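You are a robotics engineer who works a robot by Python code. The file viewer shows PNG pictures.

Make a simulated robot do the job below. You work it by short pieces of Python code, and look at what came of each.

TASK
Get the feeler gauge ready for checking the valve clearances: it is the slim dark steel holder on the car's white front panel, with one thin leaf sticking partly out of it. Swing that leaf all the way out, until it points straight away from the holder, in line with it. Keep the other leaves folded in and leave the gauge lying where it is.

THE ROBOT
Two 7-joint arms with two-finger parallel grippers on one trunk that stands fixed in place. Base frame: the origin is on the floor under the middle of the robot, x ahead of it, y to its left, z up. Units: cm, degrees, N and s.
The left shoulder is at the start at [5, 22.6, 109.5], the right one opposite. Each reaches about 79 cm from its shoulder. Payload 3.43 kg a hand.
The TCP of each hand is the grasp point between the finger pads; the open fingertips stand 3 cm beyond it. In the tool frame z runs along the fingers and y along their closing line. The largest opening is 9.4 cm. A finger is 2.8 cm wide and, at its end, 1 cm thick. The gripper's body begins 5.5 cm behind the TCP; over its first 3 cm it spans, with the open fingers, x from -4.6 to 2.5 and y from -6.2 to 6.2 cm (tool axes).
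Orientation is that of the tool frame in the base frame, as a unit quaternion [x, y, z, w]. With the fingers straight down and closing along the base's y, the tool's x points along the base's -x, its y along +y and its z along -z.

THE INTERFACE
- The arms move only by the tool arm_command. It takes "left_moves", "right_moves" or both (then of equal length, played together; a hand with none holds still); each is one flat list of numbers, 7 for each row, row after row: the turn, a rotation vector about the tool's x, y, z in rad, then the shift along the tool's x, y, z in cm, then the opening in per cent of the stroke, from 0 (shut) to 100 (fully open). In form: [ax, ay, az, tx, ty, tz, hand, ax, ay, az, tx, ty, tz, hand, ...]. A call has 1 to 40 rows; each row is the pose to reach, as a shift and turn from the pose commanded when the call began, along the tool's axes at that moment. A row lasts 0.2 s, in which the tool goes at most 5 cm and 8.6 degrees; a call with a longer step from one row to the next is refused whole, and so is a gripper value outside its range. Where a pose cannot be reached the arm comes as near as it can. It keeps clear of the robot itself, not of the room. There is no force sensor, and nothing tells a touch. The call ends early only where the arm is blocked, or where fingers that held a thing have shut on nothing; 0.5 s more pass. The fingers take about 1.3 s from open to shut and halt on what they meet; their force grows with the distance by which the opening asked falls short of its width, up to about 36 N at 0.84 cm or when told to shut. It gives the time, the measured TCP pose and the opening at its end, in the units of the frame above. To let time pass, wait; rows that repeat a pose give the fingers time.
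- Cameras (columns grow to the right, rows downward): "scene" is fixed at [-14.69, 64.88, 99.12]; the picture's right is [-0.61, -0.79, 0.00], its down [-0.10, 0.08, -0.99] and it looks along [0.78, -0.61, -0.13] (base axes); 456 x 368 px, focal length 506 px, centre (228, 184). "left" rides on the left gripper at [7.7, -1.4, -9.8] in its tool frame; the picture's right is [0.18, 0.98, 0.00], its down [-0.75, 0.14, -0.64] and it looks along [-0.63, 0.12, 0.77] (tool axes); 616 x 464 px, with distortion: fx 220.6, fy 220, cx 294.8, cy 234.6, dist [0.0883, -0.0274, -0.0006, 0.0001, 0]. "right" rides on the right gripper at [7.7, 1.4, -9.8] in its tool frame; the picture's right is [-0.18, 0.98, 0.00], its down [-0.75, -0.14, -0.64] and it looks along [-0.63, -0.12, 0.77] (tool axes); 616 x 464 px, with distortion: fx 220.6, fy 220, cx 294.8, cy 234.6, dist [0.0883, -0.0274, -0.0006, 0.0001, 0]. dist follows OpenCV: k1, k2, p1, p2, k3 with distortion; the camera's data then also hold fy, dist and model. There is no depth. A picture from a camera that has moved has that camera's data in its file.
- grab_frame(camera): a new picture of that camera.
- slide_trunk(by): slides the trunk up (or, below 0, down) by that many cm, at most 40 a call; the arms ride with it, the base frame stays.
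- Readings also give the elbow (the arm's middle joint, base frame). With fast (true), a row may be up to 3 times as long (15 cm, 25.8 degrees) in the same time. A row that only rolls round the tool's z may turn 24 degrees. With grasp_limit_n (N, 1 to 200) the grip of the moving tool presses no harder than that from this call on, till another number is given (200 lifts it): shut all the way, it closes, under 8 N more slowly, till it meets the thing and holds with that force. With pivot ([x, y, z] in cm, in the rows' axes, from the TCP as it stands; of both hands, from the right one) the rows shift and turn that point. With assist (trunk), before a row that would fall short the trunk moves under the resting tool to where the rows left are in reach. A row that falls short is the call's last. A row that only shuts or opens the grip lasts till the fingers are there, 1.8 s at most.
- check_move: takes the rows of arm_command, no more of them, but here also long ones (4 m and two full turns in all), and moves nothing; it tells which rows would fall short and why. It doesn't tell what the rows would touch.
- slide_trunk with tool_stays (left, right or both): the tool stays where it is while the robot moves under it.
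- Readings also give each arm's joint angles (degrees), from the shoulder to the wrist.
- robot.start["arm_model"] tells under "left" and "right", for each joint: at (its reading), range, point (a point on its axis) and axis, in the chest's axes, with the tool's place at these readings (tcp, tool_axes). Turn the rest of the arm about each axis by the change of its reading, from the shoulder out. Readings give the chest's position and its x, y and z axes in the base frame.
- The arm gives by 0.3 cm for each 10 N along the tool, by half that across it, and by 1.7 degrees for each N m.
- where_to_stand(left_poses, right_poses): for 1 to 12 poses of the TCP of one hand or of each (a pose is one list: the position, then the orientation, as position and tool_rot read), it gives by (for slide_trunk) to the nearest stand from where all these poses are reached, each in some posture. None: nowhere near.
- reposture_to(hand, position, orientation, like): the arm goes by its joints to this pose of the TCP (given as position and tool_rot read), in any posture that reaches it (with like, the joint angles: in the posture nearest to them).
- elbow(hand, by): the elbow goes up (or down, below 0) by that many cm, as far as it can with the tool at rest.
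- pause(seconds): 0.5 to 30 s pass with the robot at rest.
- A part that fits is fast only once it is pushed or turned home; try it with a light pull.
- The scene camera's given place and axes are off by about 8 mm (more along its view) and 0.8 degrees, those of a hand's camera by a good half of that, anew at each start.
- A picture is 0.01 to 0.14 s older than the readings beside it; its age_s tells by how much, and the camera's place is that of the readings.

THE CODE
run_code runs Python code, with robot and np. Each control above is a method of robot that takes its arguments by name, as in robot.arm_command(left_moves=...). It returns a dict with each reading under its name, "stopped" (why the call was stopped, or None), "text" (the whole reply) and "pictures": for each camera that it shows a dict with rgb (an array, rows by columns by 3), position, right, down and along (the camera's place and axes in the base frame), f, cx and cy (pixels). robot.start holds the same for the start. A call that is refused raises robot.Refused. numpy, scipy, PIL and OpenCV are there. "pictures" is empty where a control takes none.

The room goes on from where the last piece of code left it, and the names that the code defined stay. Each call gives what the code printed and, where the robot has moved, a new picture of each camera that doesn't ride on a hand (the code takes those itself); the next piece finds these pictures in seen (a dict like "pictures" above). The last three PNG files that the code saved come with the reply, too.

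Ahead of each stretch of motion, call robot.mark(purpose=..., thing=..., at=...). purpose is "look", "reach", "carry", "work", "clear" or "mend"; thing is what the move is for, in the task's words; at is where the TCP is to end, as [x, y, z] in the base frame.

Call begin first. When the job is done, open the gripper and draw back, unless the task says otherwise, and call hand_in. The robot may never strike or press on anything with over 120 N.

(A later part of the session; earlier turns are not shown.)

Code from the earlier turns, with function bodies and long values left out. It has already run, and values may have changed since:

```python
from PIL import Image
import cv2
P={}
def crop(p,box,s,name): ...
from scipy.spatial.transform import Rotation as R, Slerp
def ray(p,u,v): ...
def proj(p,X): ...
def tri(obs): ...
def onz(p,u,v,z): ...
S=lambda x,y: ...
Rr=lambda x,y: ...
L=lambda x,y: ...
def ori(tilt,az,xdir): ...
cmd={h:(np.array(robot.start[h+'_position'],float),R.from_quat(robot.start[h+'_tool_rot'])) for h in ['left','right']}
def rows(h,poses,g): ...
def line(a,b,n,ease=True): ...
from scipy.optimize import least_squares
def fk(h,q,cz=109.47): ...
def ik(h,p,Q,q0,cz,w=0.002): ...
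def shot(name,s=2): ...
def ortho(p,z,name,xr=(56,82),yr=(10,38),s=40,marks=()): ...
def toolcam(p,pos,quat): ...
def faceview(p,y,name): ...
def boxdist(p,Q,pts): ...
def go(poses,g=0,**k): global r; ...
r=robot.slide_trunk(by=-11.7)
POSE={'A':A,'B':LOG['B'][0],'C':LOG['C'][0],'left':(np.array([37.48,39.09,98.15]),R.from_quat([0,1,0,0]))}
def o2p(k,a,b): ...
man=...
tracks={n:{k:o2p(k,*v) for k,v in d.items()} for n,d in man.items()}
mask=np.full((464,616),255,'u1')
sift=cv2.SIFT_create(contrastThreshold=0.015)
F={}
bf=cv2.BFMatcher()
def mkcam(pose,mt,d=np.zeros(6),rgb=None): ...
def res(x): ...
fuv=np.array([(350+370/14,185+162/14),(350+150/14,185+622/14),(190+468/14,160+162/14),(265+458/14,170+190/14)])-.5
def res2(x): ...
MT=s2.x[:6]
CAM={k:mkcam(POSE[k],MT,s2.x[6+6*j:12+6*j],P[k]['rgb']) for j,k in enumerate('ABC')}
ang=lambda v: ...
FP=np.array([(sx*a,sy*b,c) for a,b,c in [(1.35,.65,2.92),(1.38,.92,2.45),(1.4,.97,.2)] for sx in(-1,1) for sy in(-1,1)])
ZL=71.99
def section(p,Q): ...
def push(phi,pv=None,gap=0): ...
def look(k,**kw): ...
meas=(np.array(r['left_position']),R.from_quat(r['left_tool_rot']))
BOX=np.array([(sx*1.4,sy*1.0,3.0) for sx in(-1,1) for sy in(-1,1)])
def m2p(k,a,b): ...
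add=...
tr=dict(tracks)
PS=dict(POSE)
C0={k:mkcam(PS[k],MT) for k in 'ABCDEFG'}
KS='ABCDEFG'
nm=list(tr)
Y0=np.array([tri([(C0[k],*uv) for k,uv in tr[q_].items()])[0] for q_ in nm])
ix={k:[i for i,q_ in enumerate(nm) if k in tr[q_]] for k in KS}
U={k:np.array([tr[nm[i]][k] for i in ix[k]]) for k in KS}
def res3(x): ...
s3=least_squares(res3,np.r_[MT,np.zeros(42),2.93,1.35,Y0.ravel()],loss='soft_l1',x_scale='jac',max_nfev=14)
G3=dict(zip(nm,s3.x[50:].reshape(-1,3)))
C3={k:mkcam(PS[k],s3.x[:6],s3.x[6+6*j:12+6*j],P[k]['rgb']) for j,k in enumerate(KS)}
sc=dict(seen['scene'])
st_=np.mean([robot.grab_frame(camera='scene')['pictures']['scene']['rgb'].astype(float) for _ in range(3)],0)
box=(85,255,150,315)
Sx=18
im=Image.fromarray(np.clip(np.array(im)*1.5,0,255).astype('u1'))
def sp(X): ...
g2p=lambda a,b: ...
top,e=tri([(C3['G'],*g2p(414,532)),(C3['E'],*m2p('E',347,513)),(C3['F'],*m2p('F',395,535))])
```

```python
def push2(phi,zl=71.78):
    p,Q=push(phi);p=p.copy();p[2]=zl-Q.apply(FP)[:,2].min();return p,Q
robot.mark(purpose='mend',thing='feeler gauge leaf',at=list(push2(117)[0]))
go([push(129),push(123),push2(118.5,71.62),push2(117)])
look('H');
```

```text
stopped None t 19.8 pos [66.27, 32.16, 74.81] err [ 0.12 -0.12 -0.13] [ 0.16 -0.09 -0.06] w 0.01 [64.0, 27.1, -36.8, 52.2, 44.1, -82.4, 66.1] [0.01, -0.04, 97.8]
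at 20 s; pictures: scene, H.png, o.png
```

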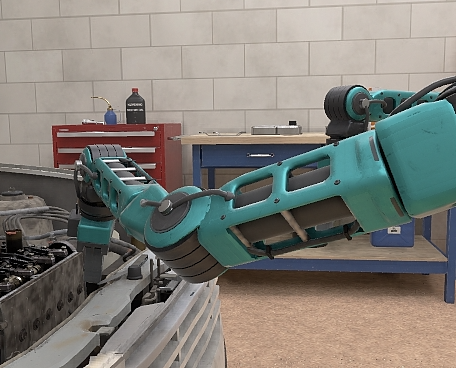

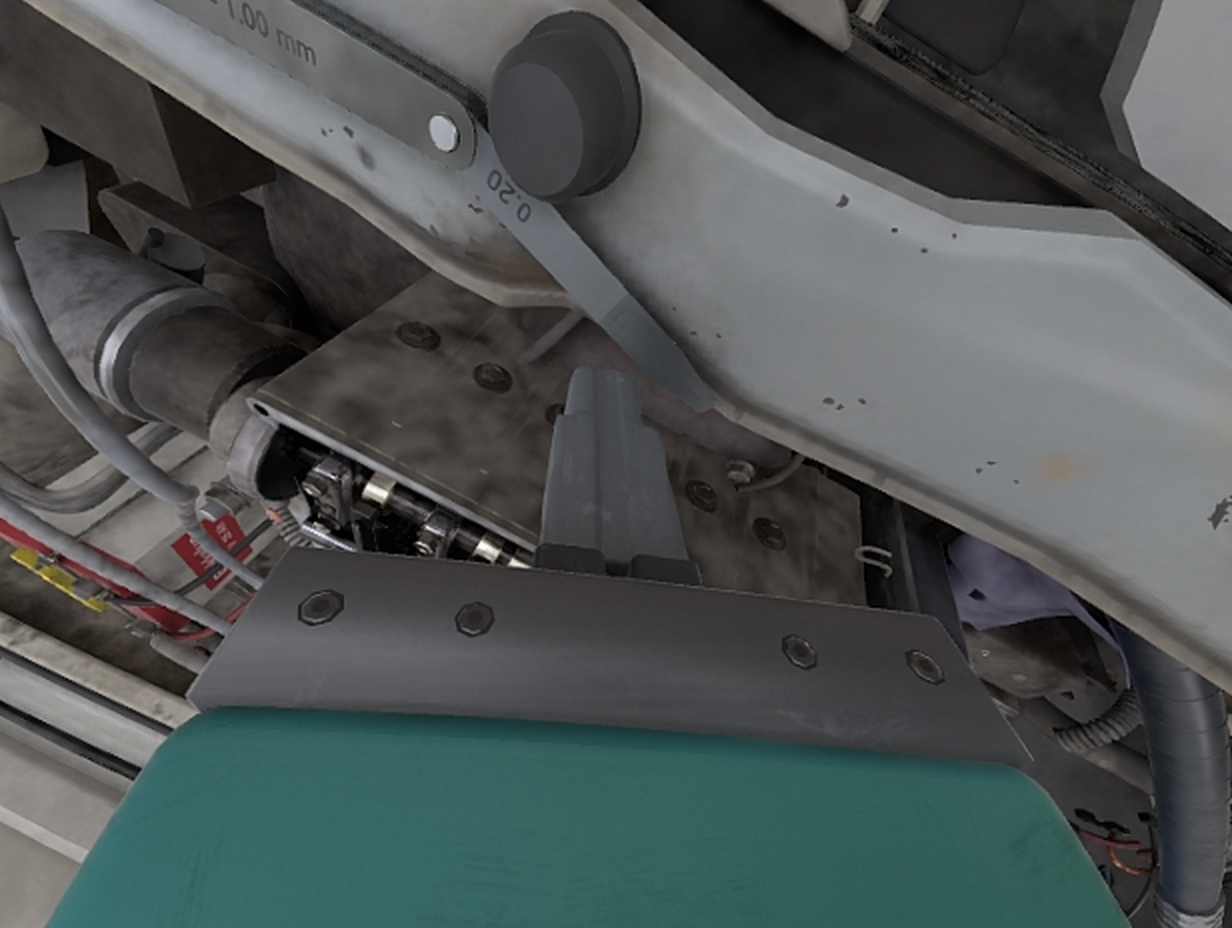

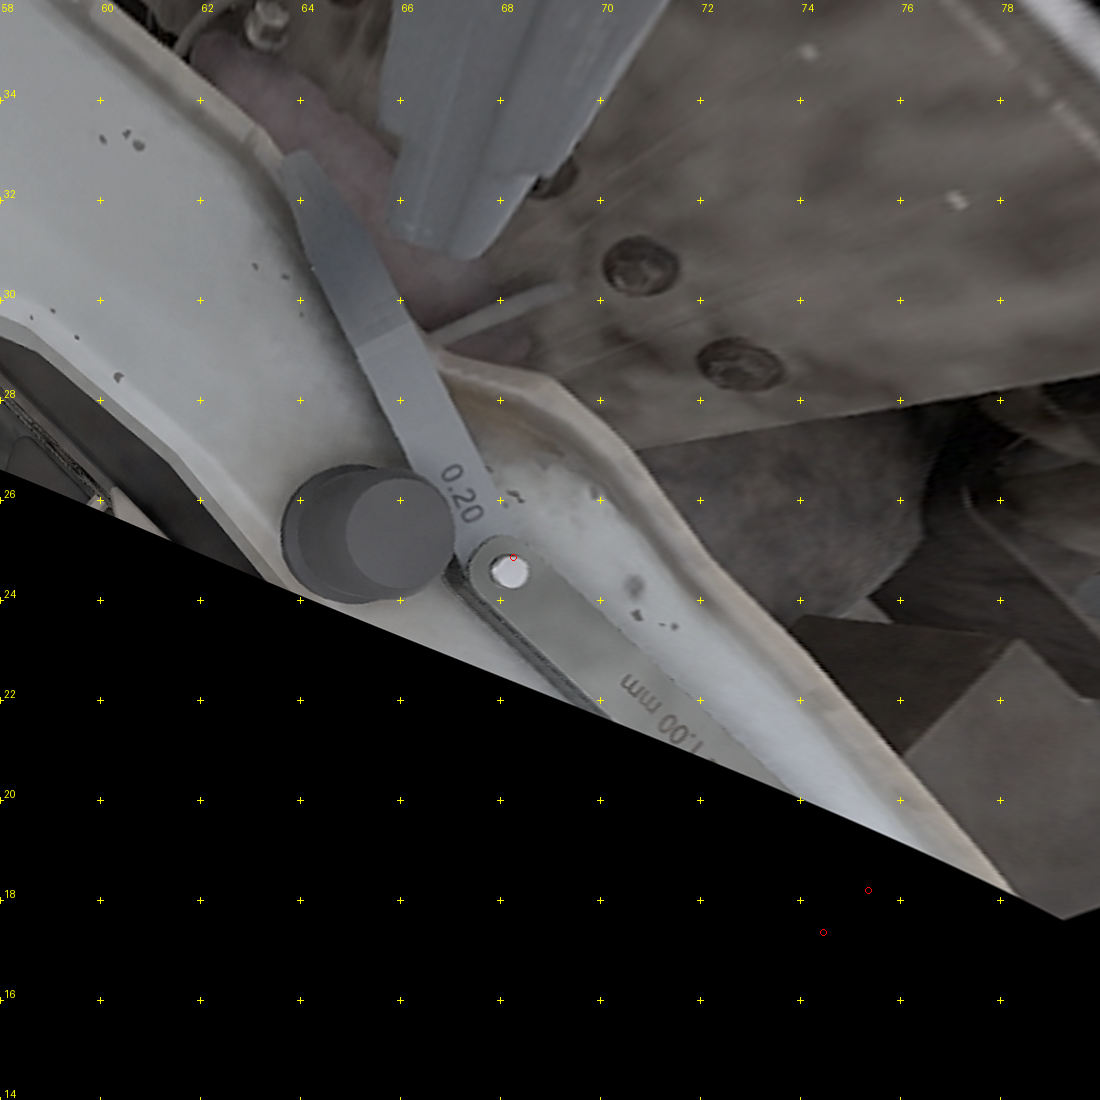

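```python
MT3=s3.x[:6]
def pnp(k,pts):
    uv=np.array([m2p(k,*v) for v in pts.values()]);X=np.array([G3[q_] for q_ in pts])
    f=lambda d:np.r_[((proj(mkcam(POSE[k],MT3,d),X)-uv)/.35).ravel(),d[:3]/.15,d[3:]/.004]
    o=least_squares(f,np.zeros(6));C3[k]=mkcam(POSE[k],MT3,o.x,P[k]['rgb'])
    W=POSE[k][0]+o.x[:3]+(R.from_rotvec(o.x[3:])*POSE[k][1]).apply(FP)
    print(o.x.round(3),abs(o.fun).max().round(1),'low',W[W[:,2].argmin()].round(2))
pnp('H',dict(s4=(637,615),s5=(674,626),s7=(285,277),s8=(255,266),s9=(118,377),s10=(301,314),s11=(139,146),s12=(102,139)))
```

```text
[ 0.023 -0.056 -0.058  0.     0.    -0.002] 1.0 low [66.04 31.36 71.72]
at 20 s; pictures: none, as the robot has not moved
```

```python
robot.mark(purpose='work',thing='feeler gauge leaf',at=list(push2(135)[0]))
go([push2(f,71.8) for f in [119.5,122,124.5,127]])
if np.linalg.norm(np.array(r['left_position'])-cmd['left'][0])<0.42:
    go([push2(f,71.8) for f in [129.5,131.7,133.6,135]])
rawI=look('I');
```

```text
stopped None t 21.0 pos [64.9, 31.79, 74.97] err [ 0.03 -0.16  0.  ] [-0.03 -0.    0.26] w 0.01 [62.4, 28.6, -36.6, 56.6, 45.0, -84.9, 65.8] [0.01, -0.04, 97.8]
stopped None t 22.1 pos [63.9, 31.4, 75.04] err [ 0.03 -0.07  0.07] [-0.03 -0.2   0.21] w 0.01 [60.3, 30.0, -36.2, 61.5, 45.4, -86.4, 67.5] [0.01, -0.04, 97.8]
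at 22 s; pictures: scene, I.png, o.png
```

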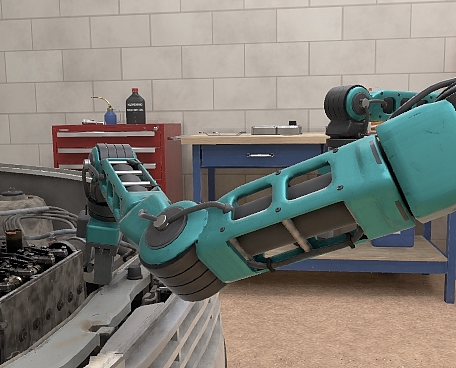

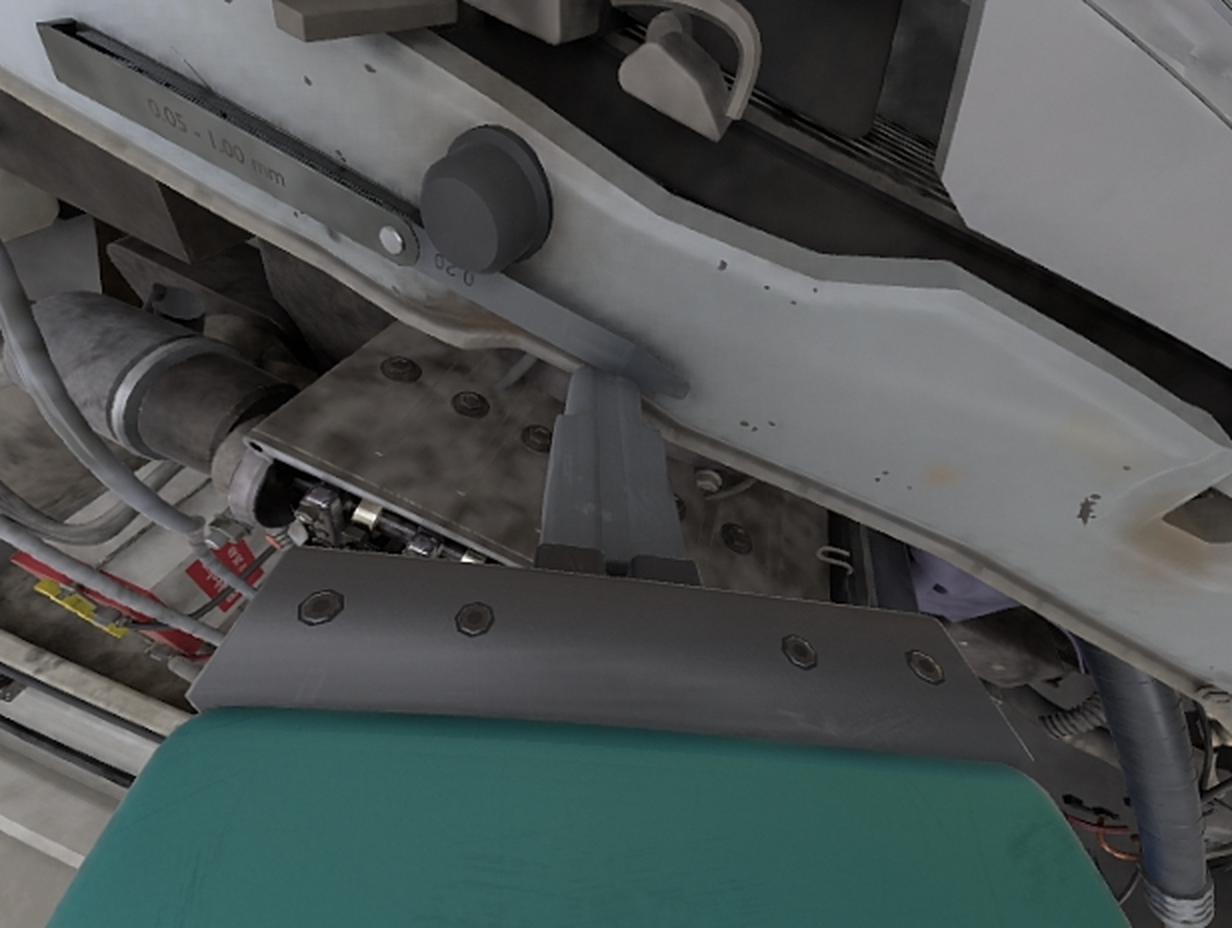

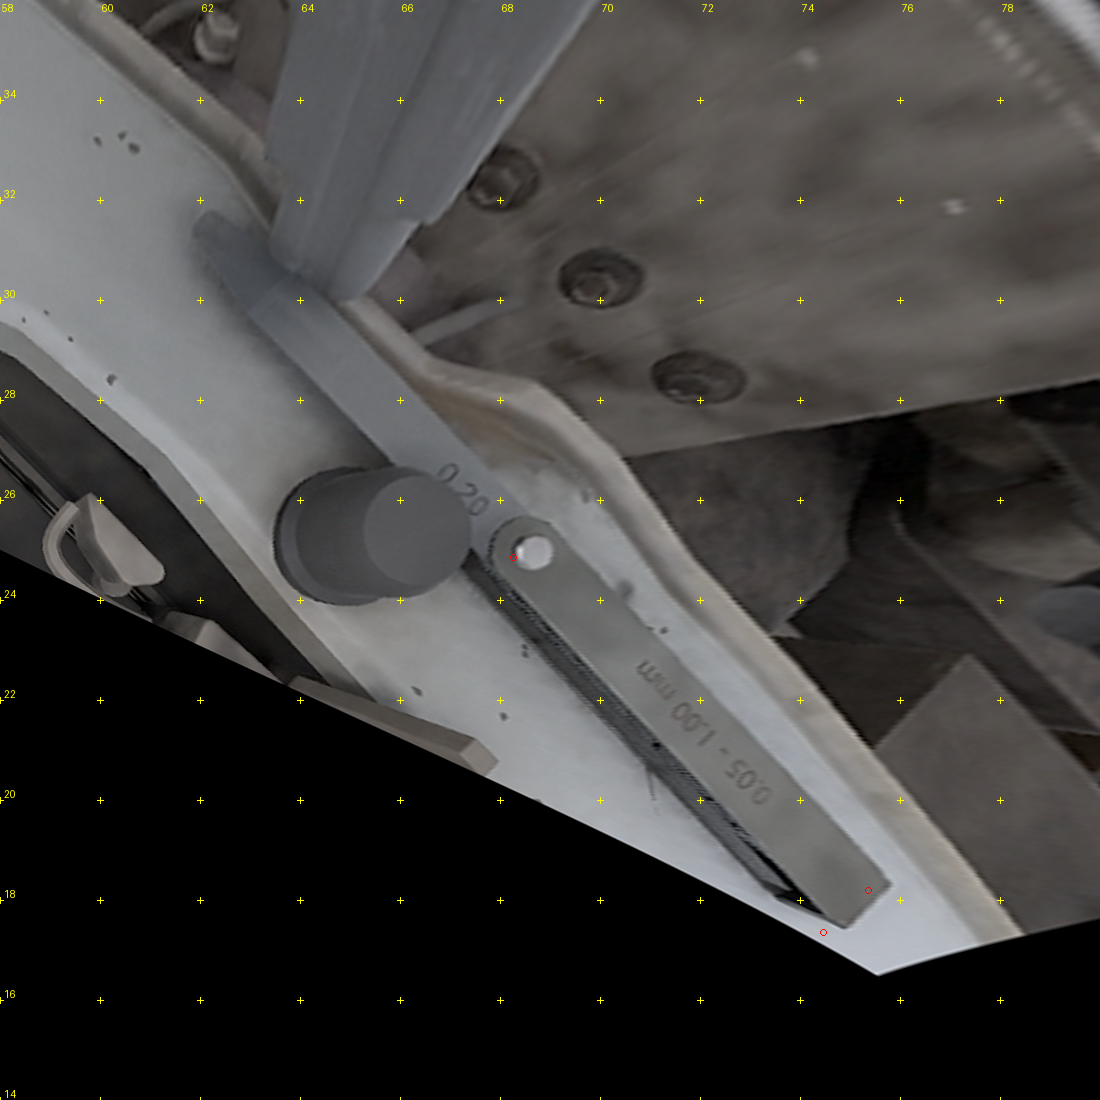

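```python
from scipy.ndimage import map_coordinates, gaussian_filter
def edge(raw,a,b,w=10):
    a=np.array(a,float);b=np.array(b,float);u=(b-a)/np.linalg.norm(b-a);m=np.array([-u[1],u[0]])
    g=gaussian_filter(raw.astype(float),(2,2,0));pts=[];ts=np.arange(-w,w,.25)
    for s_ in np.linspace(0,1,30):
        c=a+(b-a)*s_;q=c+ts[:,None]*m
        pr=np.stack([map_coordinates(g[...,i],[q[:,1],q[:,0]],order=1) for i in range(3)],1)
        pts.append(q[np.linalg.norm(np.gradient(pr,axis=0),axis=1).argmax()])
    vx,vy,x0,y0=cv2.fitLine(np.array(pts,'f4'),cv2.DIST_HUBER,0,.01,.01).ravel()
    return round(float(np.degrees(np.arctan2(-vy,vx))%180),1)
print('leaf',edge(rawI,(255,320),(385,448)),edge(rawI,(340,310),(460,428)))
print('holder',edge(rawI,(680,660),(880,875)),edge(rawI,(510,588),(815,900),6))
crop(P['I'],(0,0,360,220),4,'a.png')
```

```text
leaf 134.5 134.1
holder 133.8 133.5
at 22 s; pictures: a.png
```

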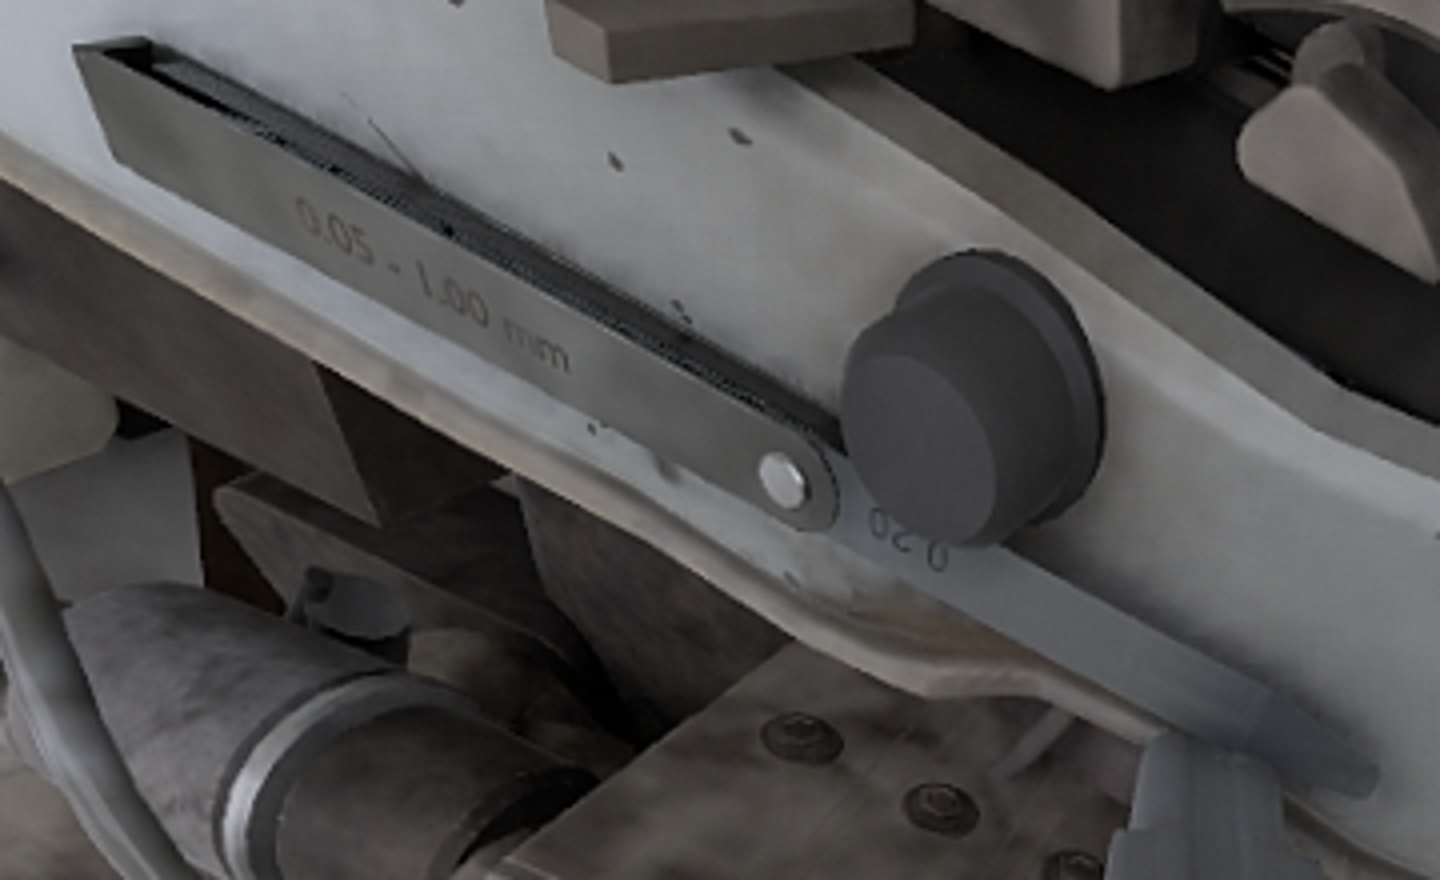

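```python
p0,Q0=cmd['left']
offs=[(.25,.25,.05),(.6,.55,.4),(.95,.8,1.4),(1.3,.8,3.2),(1.7,.6,5.5),(2.1,.2,8),(2.5,-.3,10.4),(2.8,-.8,12.5),(3,-1.2,14.2),(3.1,-1.4,15.4),(3.1,-1.5,16)]
poses=[(p0+np.array(o),Q0) for o in offs];gs=[0,0,0,0,15,30,45,60,75,90,100]
print(robot.check_move(left_moves=rows('left',poses,gs))['text'])
robot.mark(purpose='clear',thing='feeler gauge',at=list(poses[-1][0]))
go(poses,gs)
rawJ=look('J');
```

```text
every row is in reach
stopped None t 24.7 pos [67.02, 29.69, 90.94] err [ 0.05 -0.28 -0.03] [-0.15  0.37 -0.03] w 9.34 [84.7, 20.7, -36.3, 42.0, 43.4, -97.5, 61.8] [0.01, -0.04, 97.8]
at 25 s; pictures: scene, J.png, o.png
```

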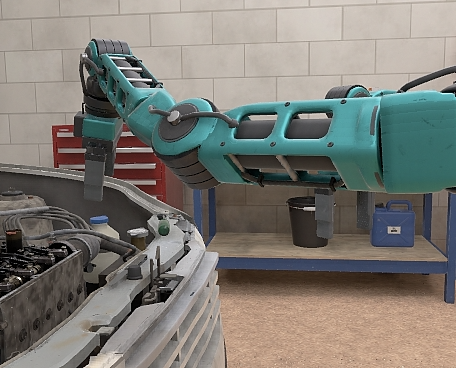

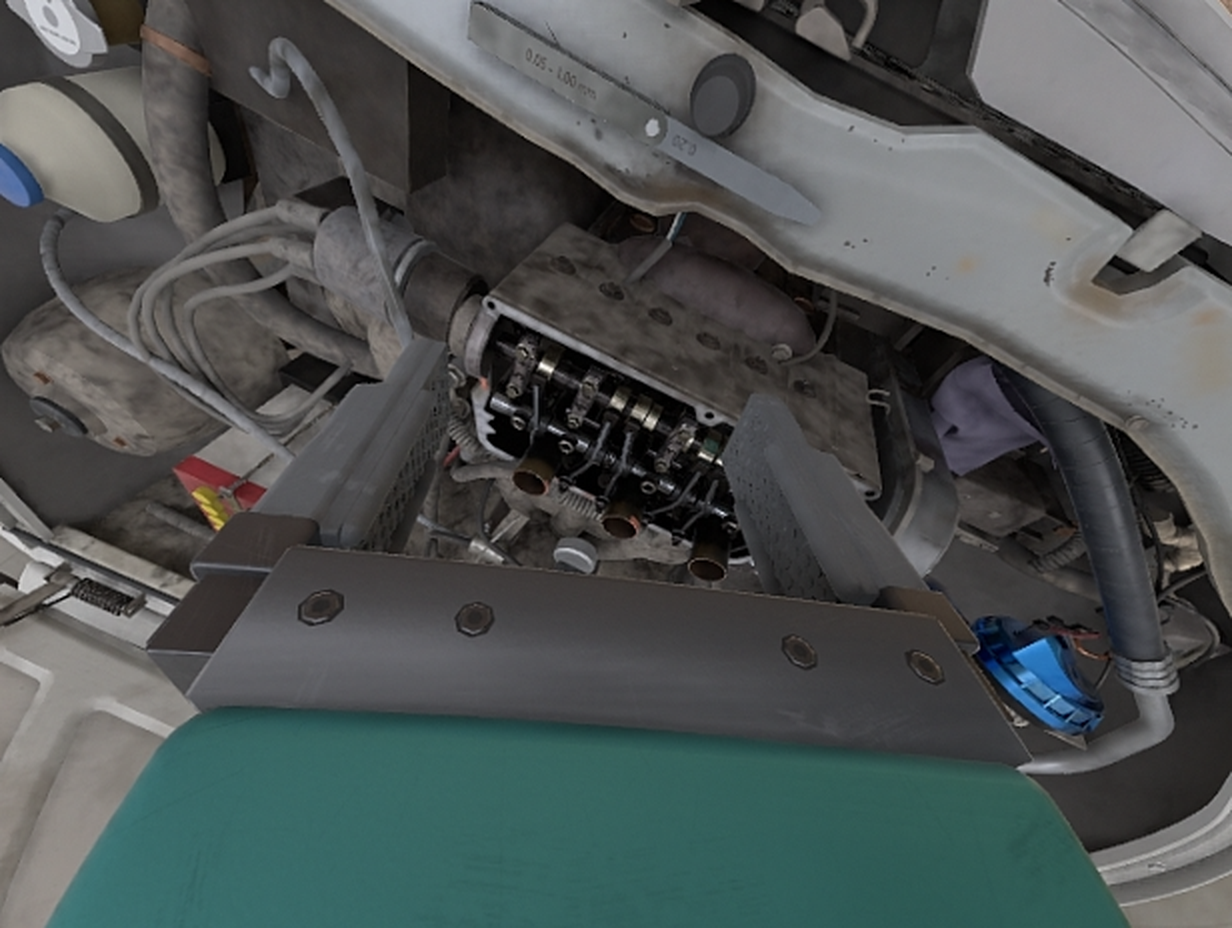

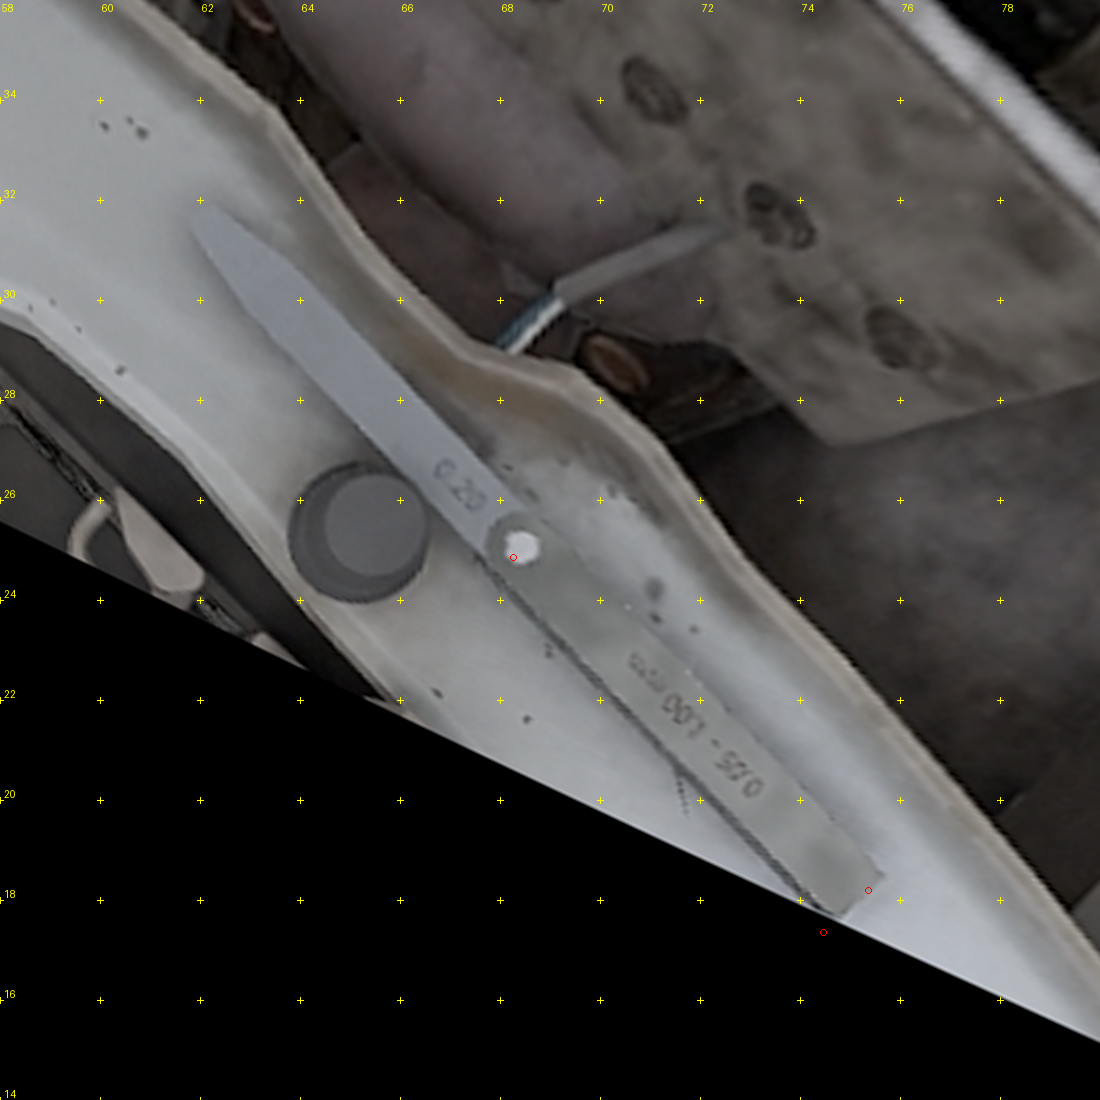

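```python
print('leaf',edge(rawJ,(265,332),(390,460)),edge(rawJ,(310,282),(470,443)))
print('holder',edge(rawJ,(700,685),(865,858)),edge(rawJ,(510,585),(815,895),6))
```

```text
leaf 133.8 133.8
holder 134.0 134.3
at 25 s; pictures: none, as the robot has not moved
```

Request:
hand_in()

```text
Handed in.
```

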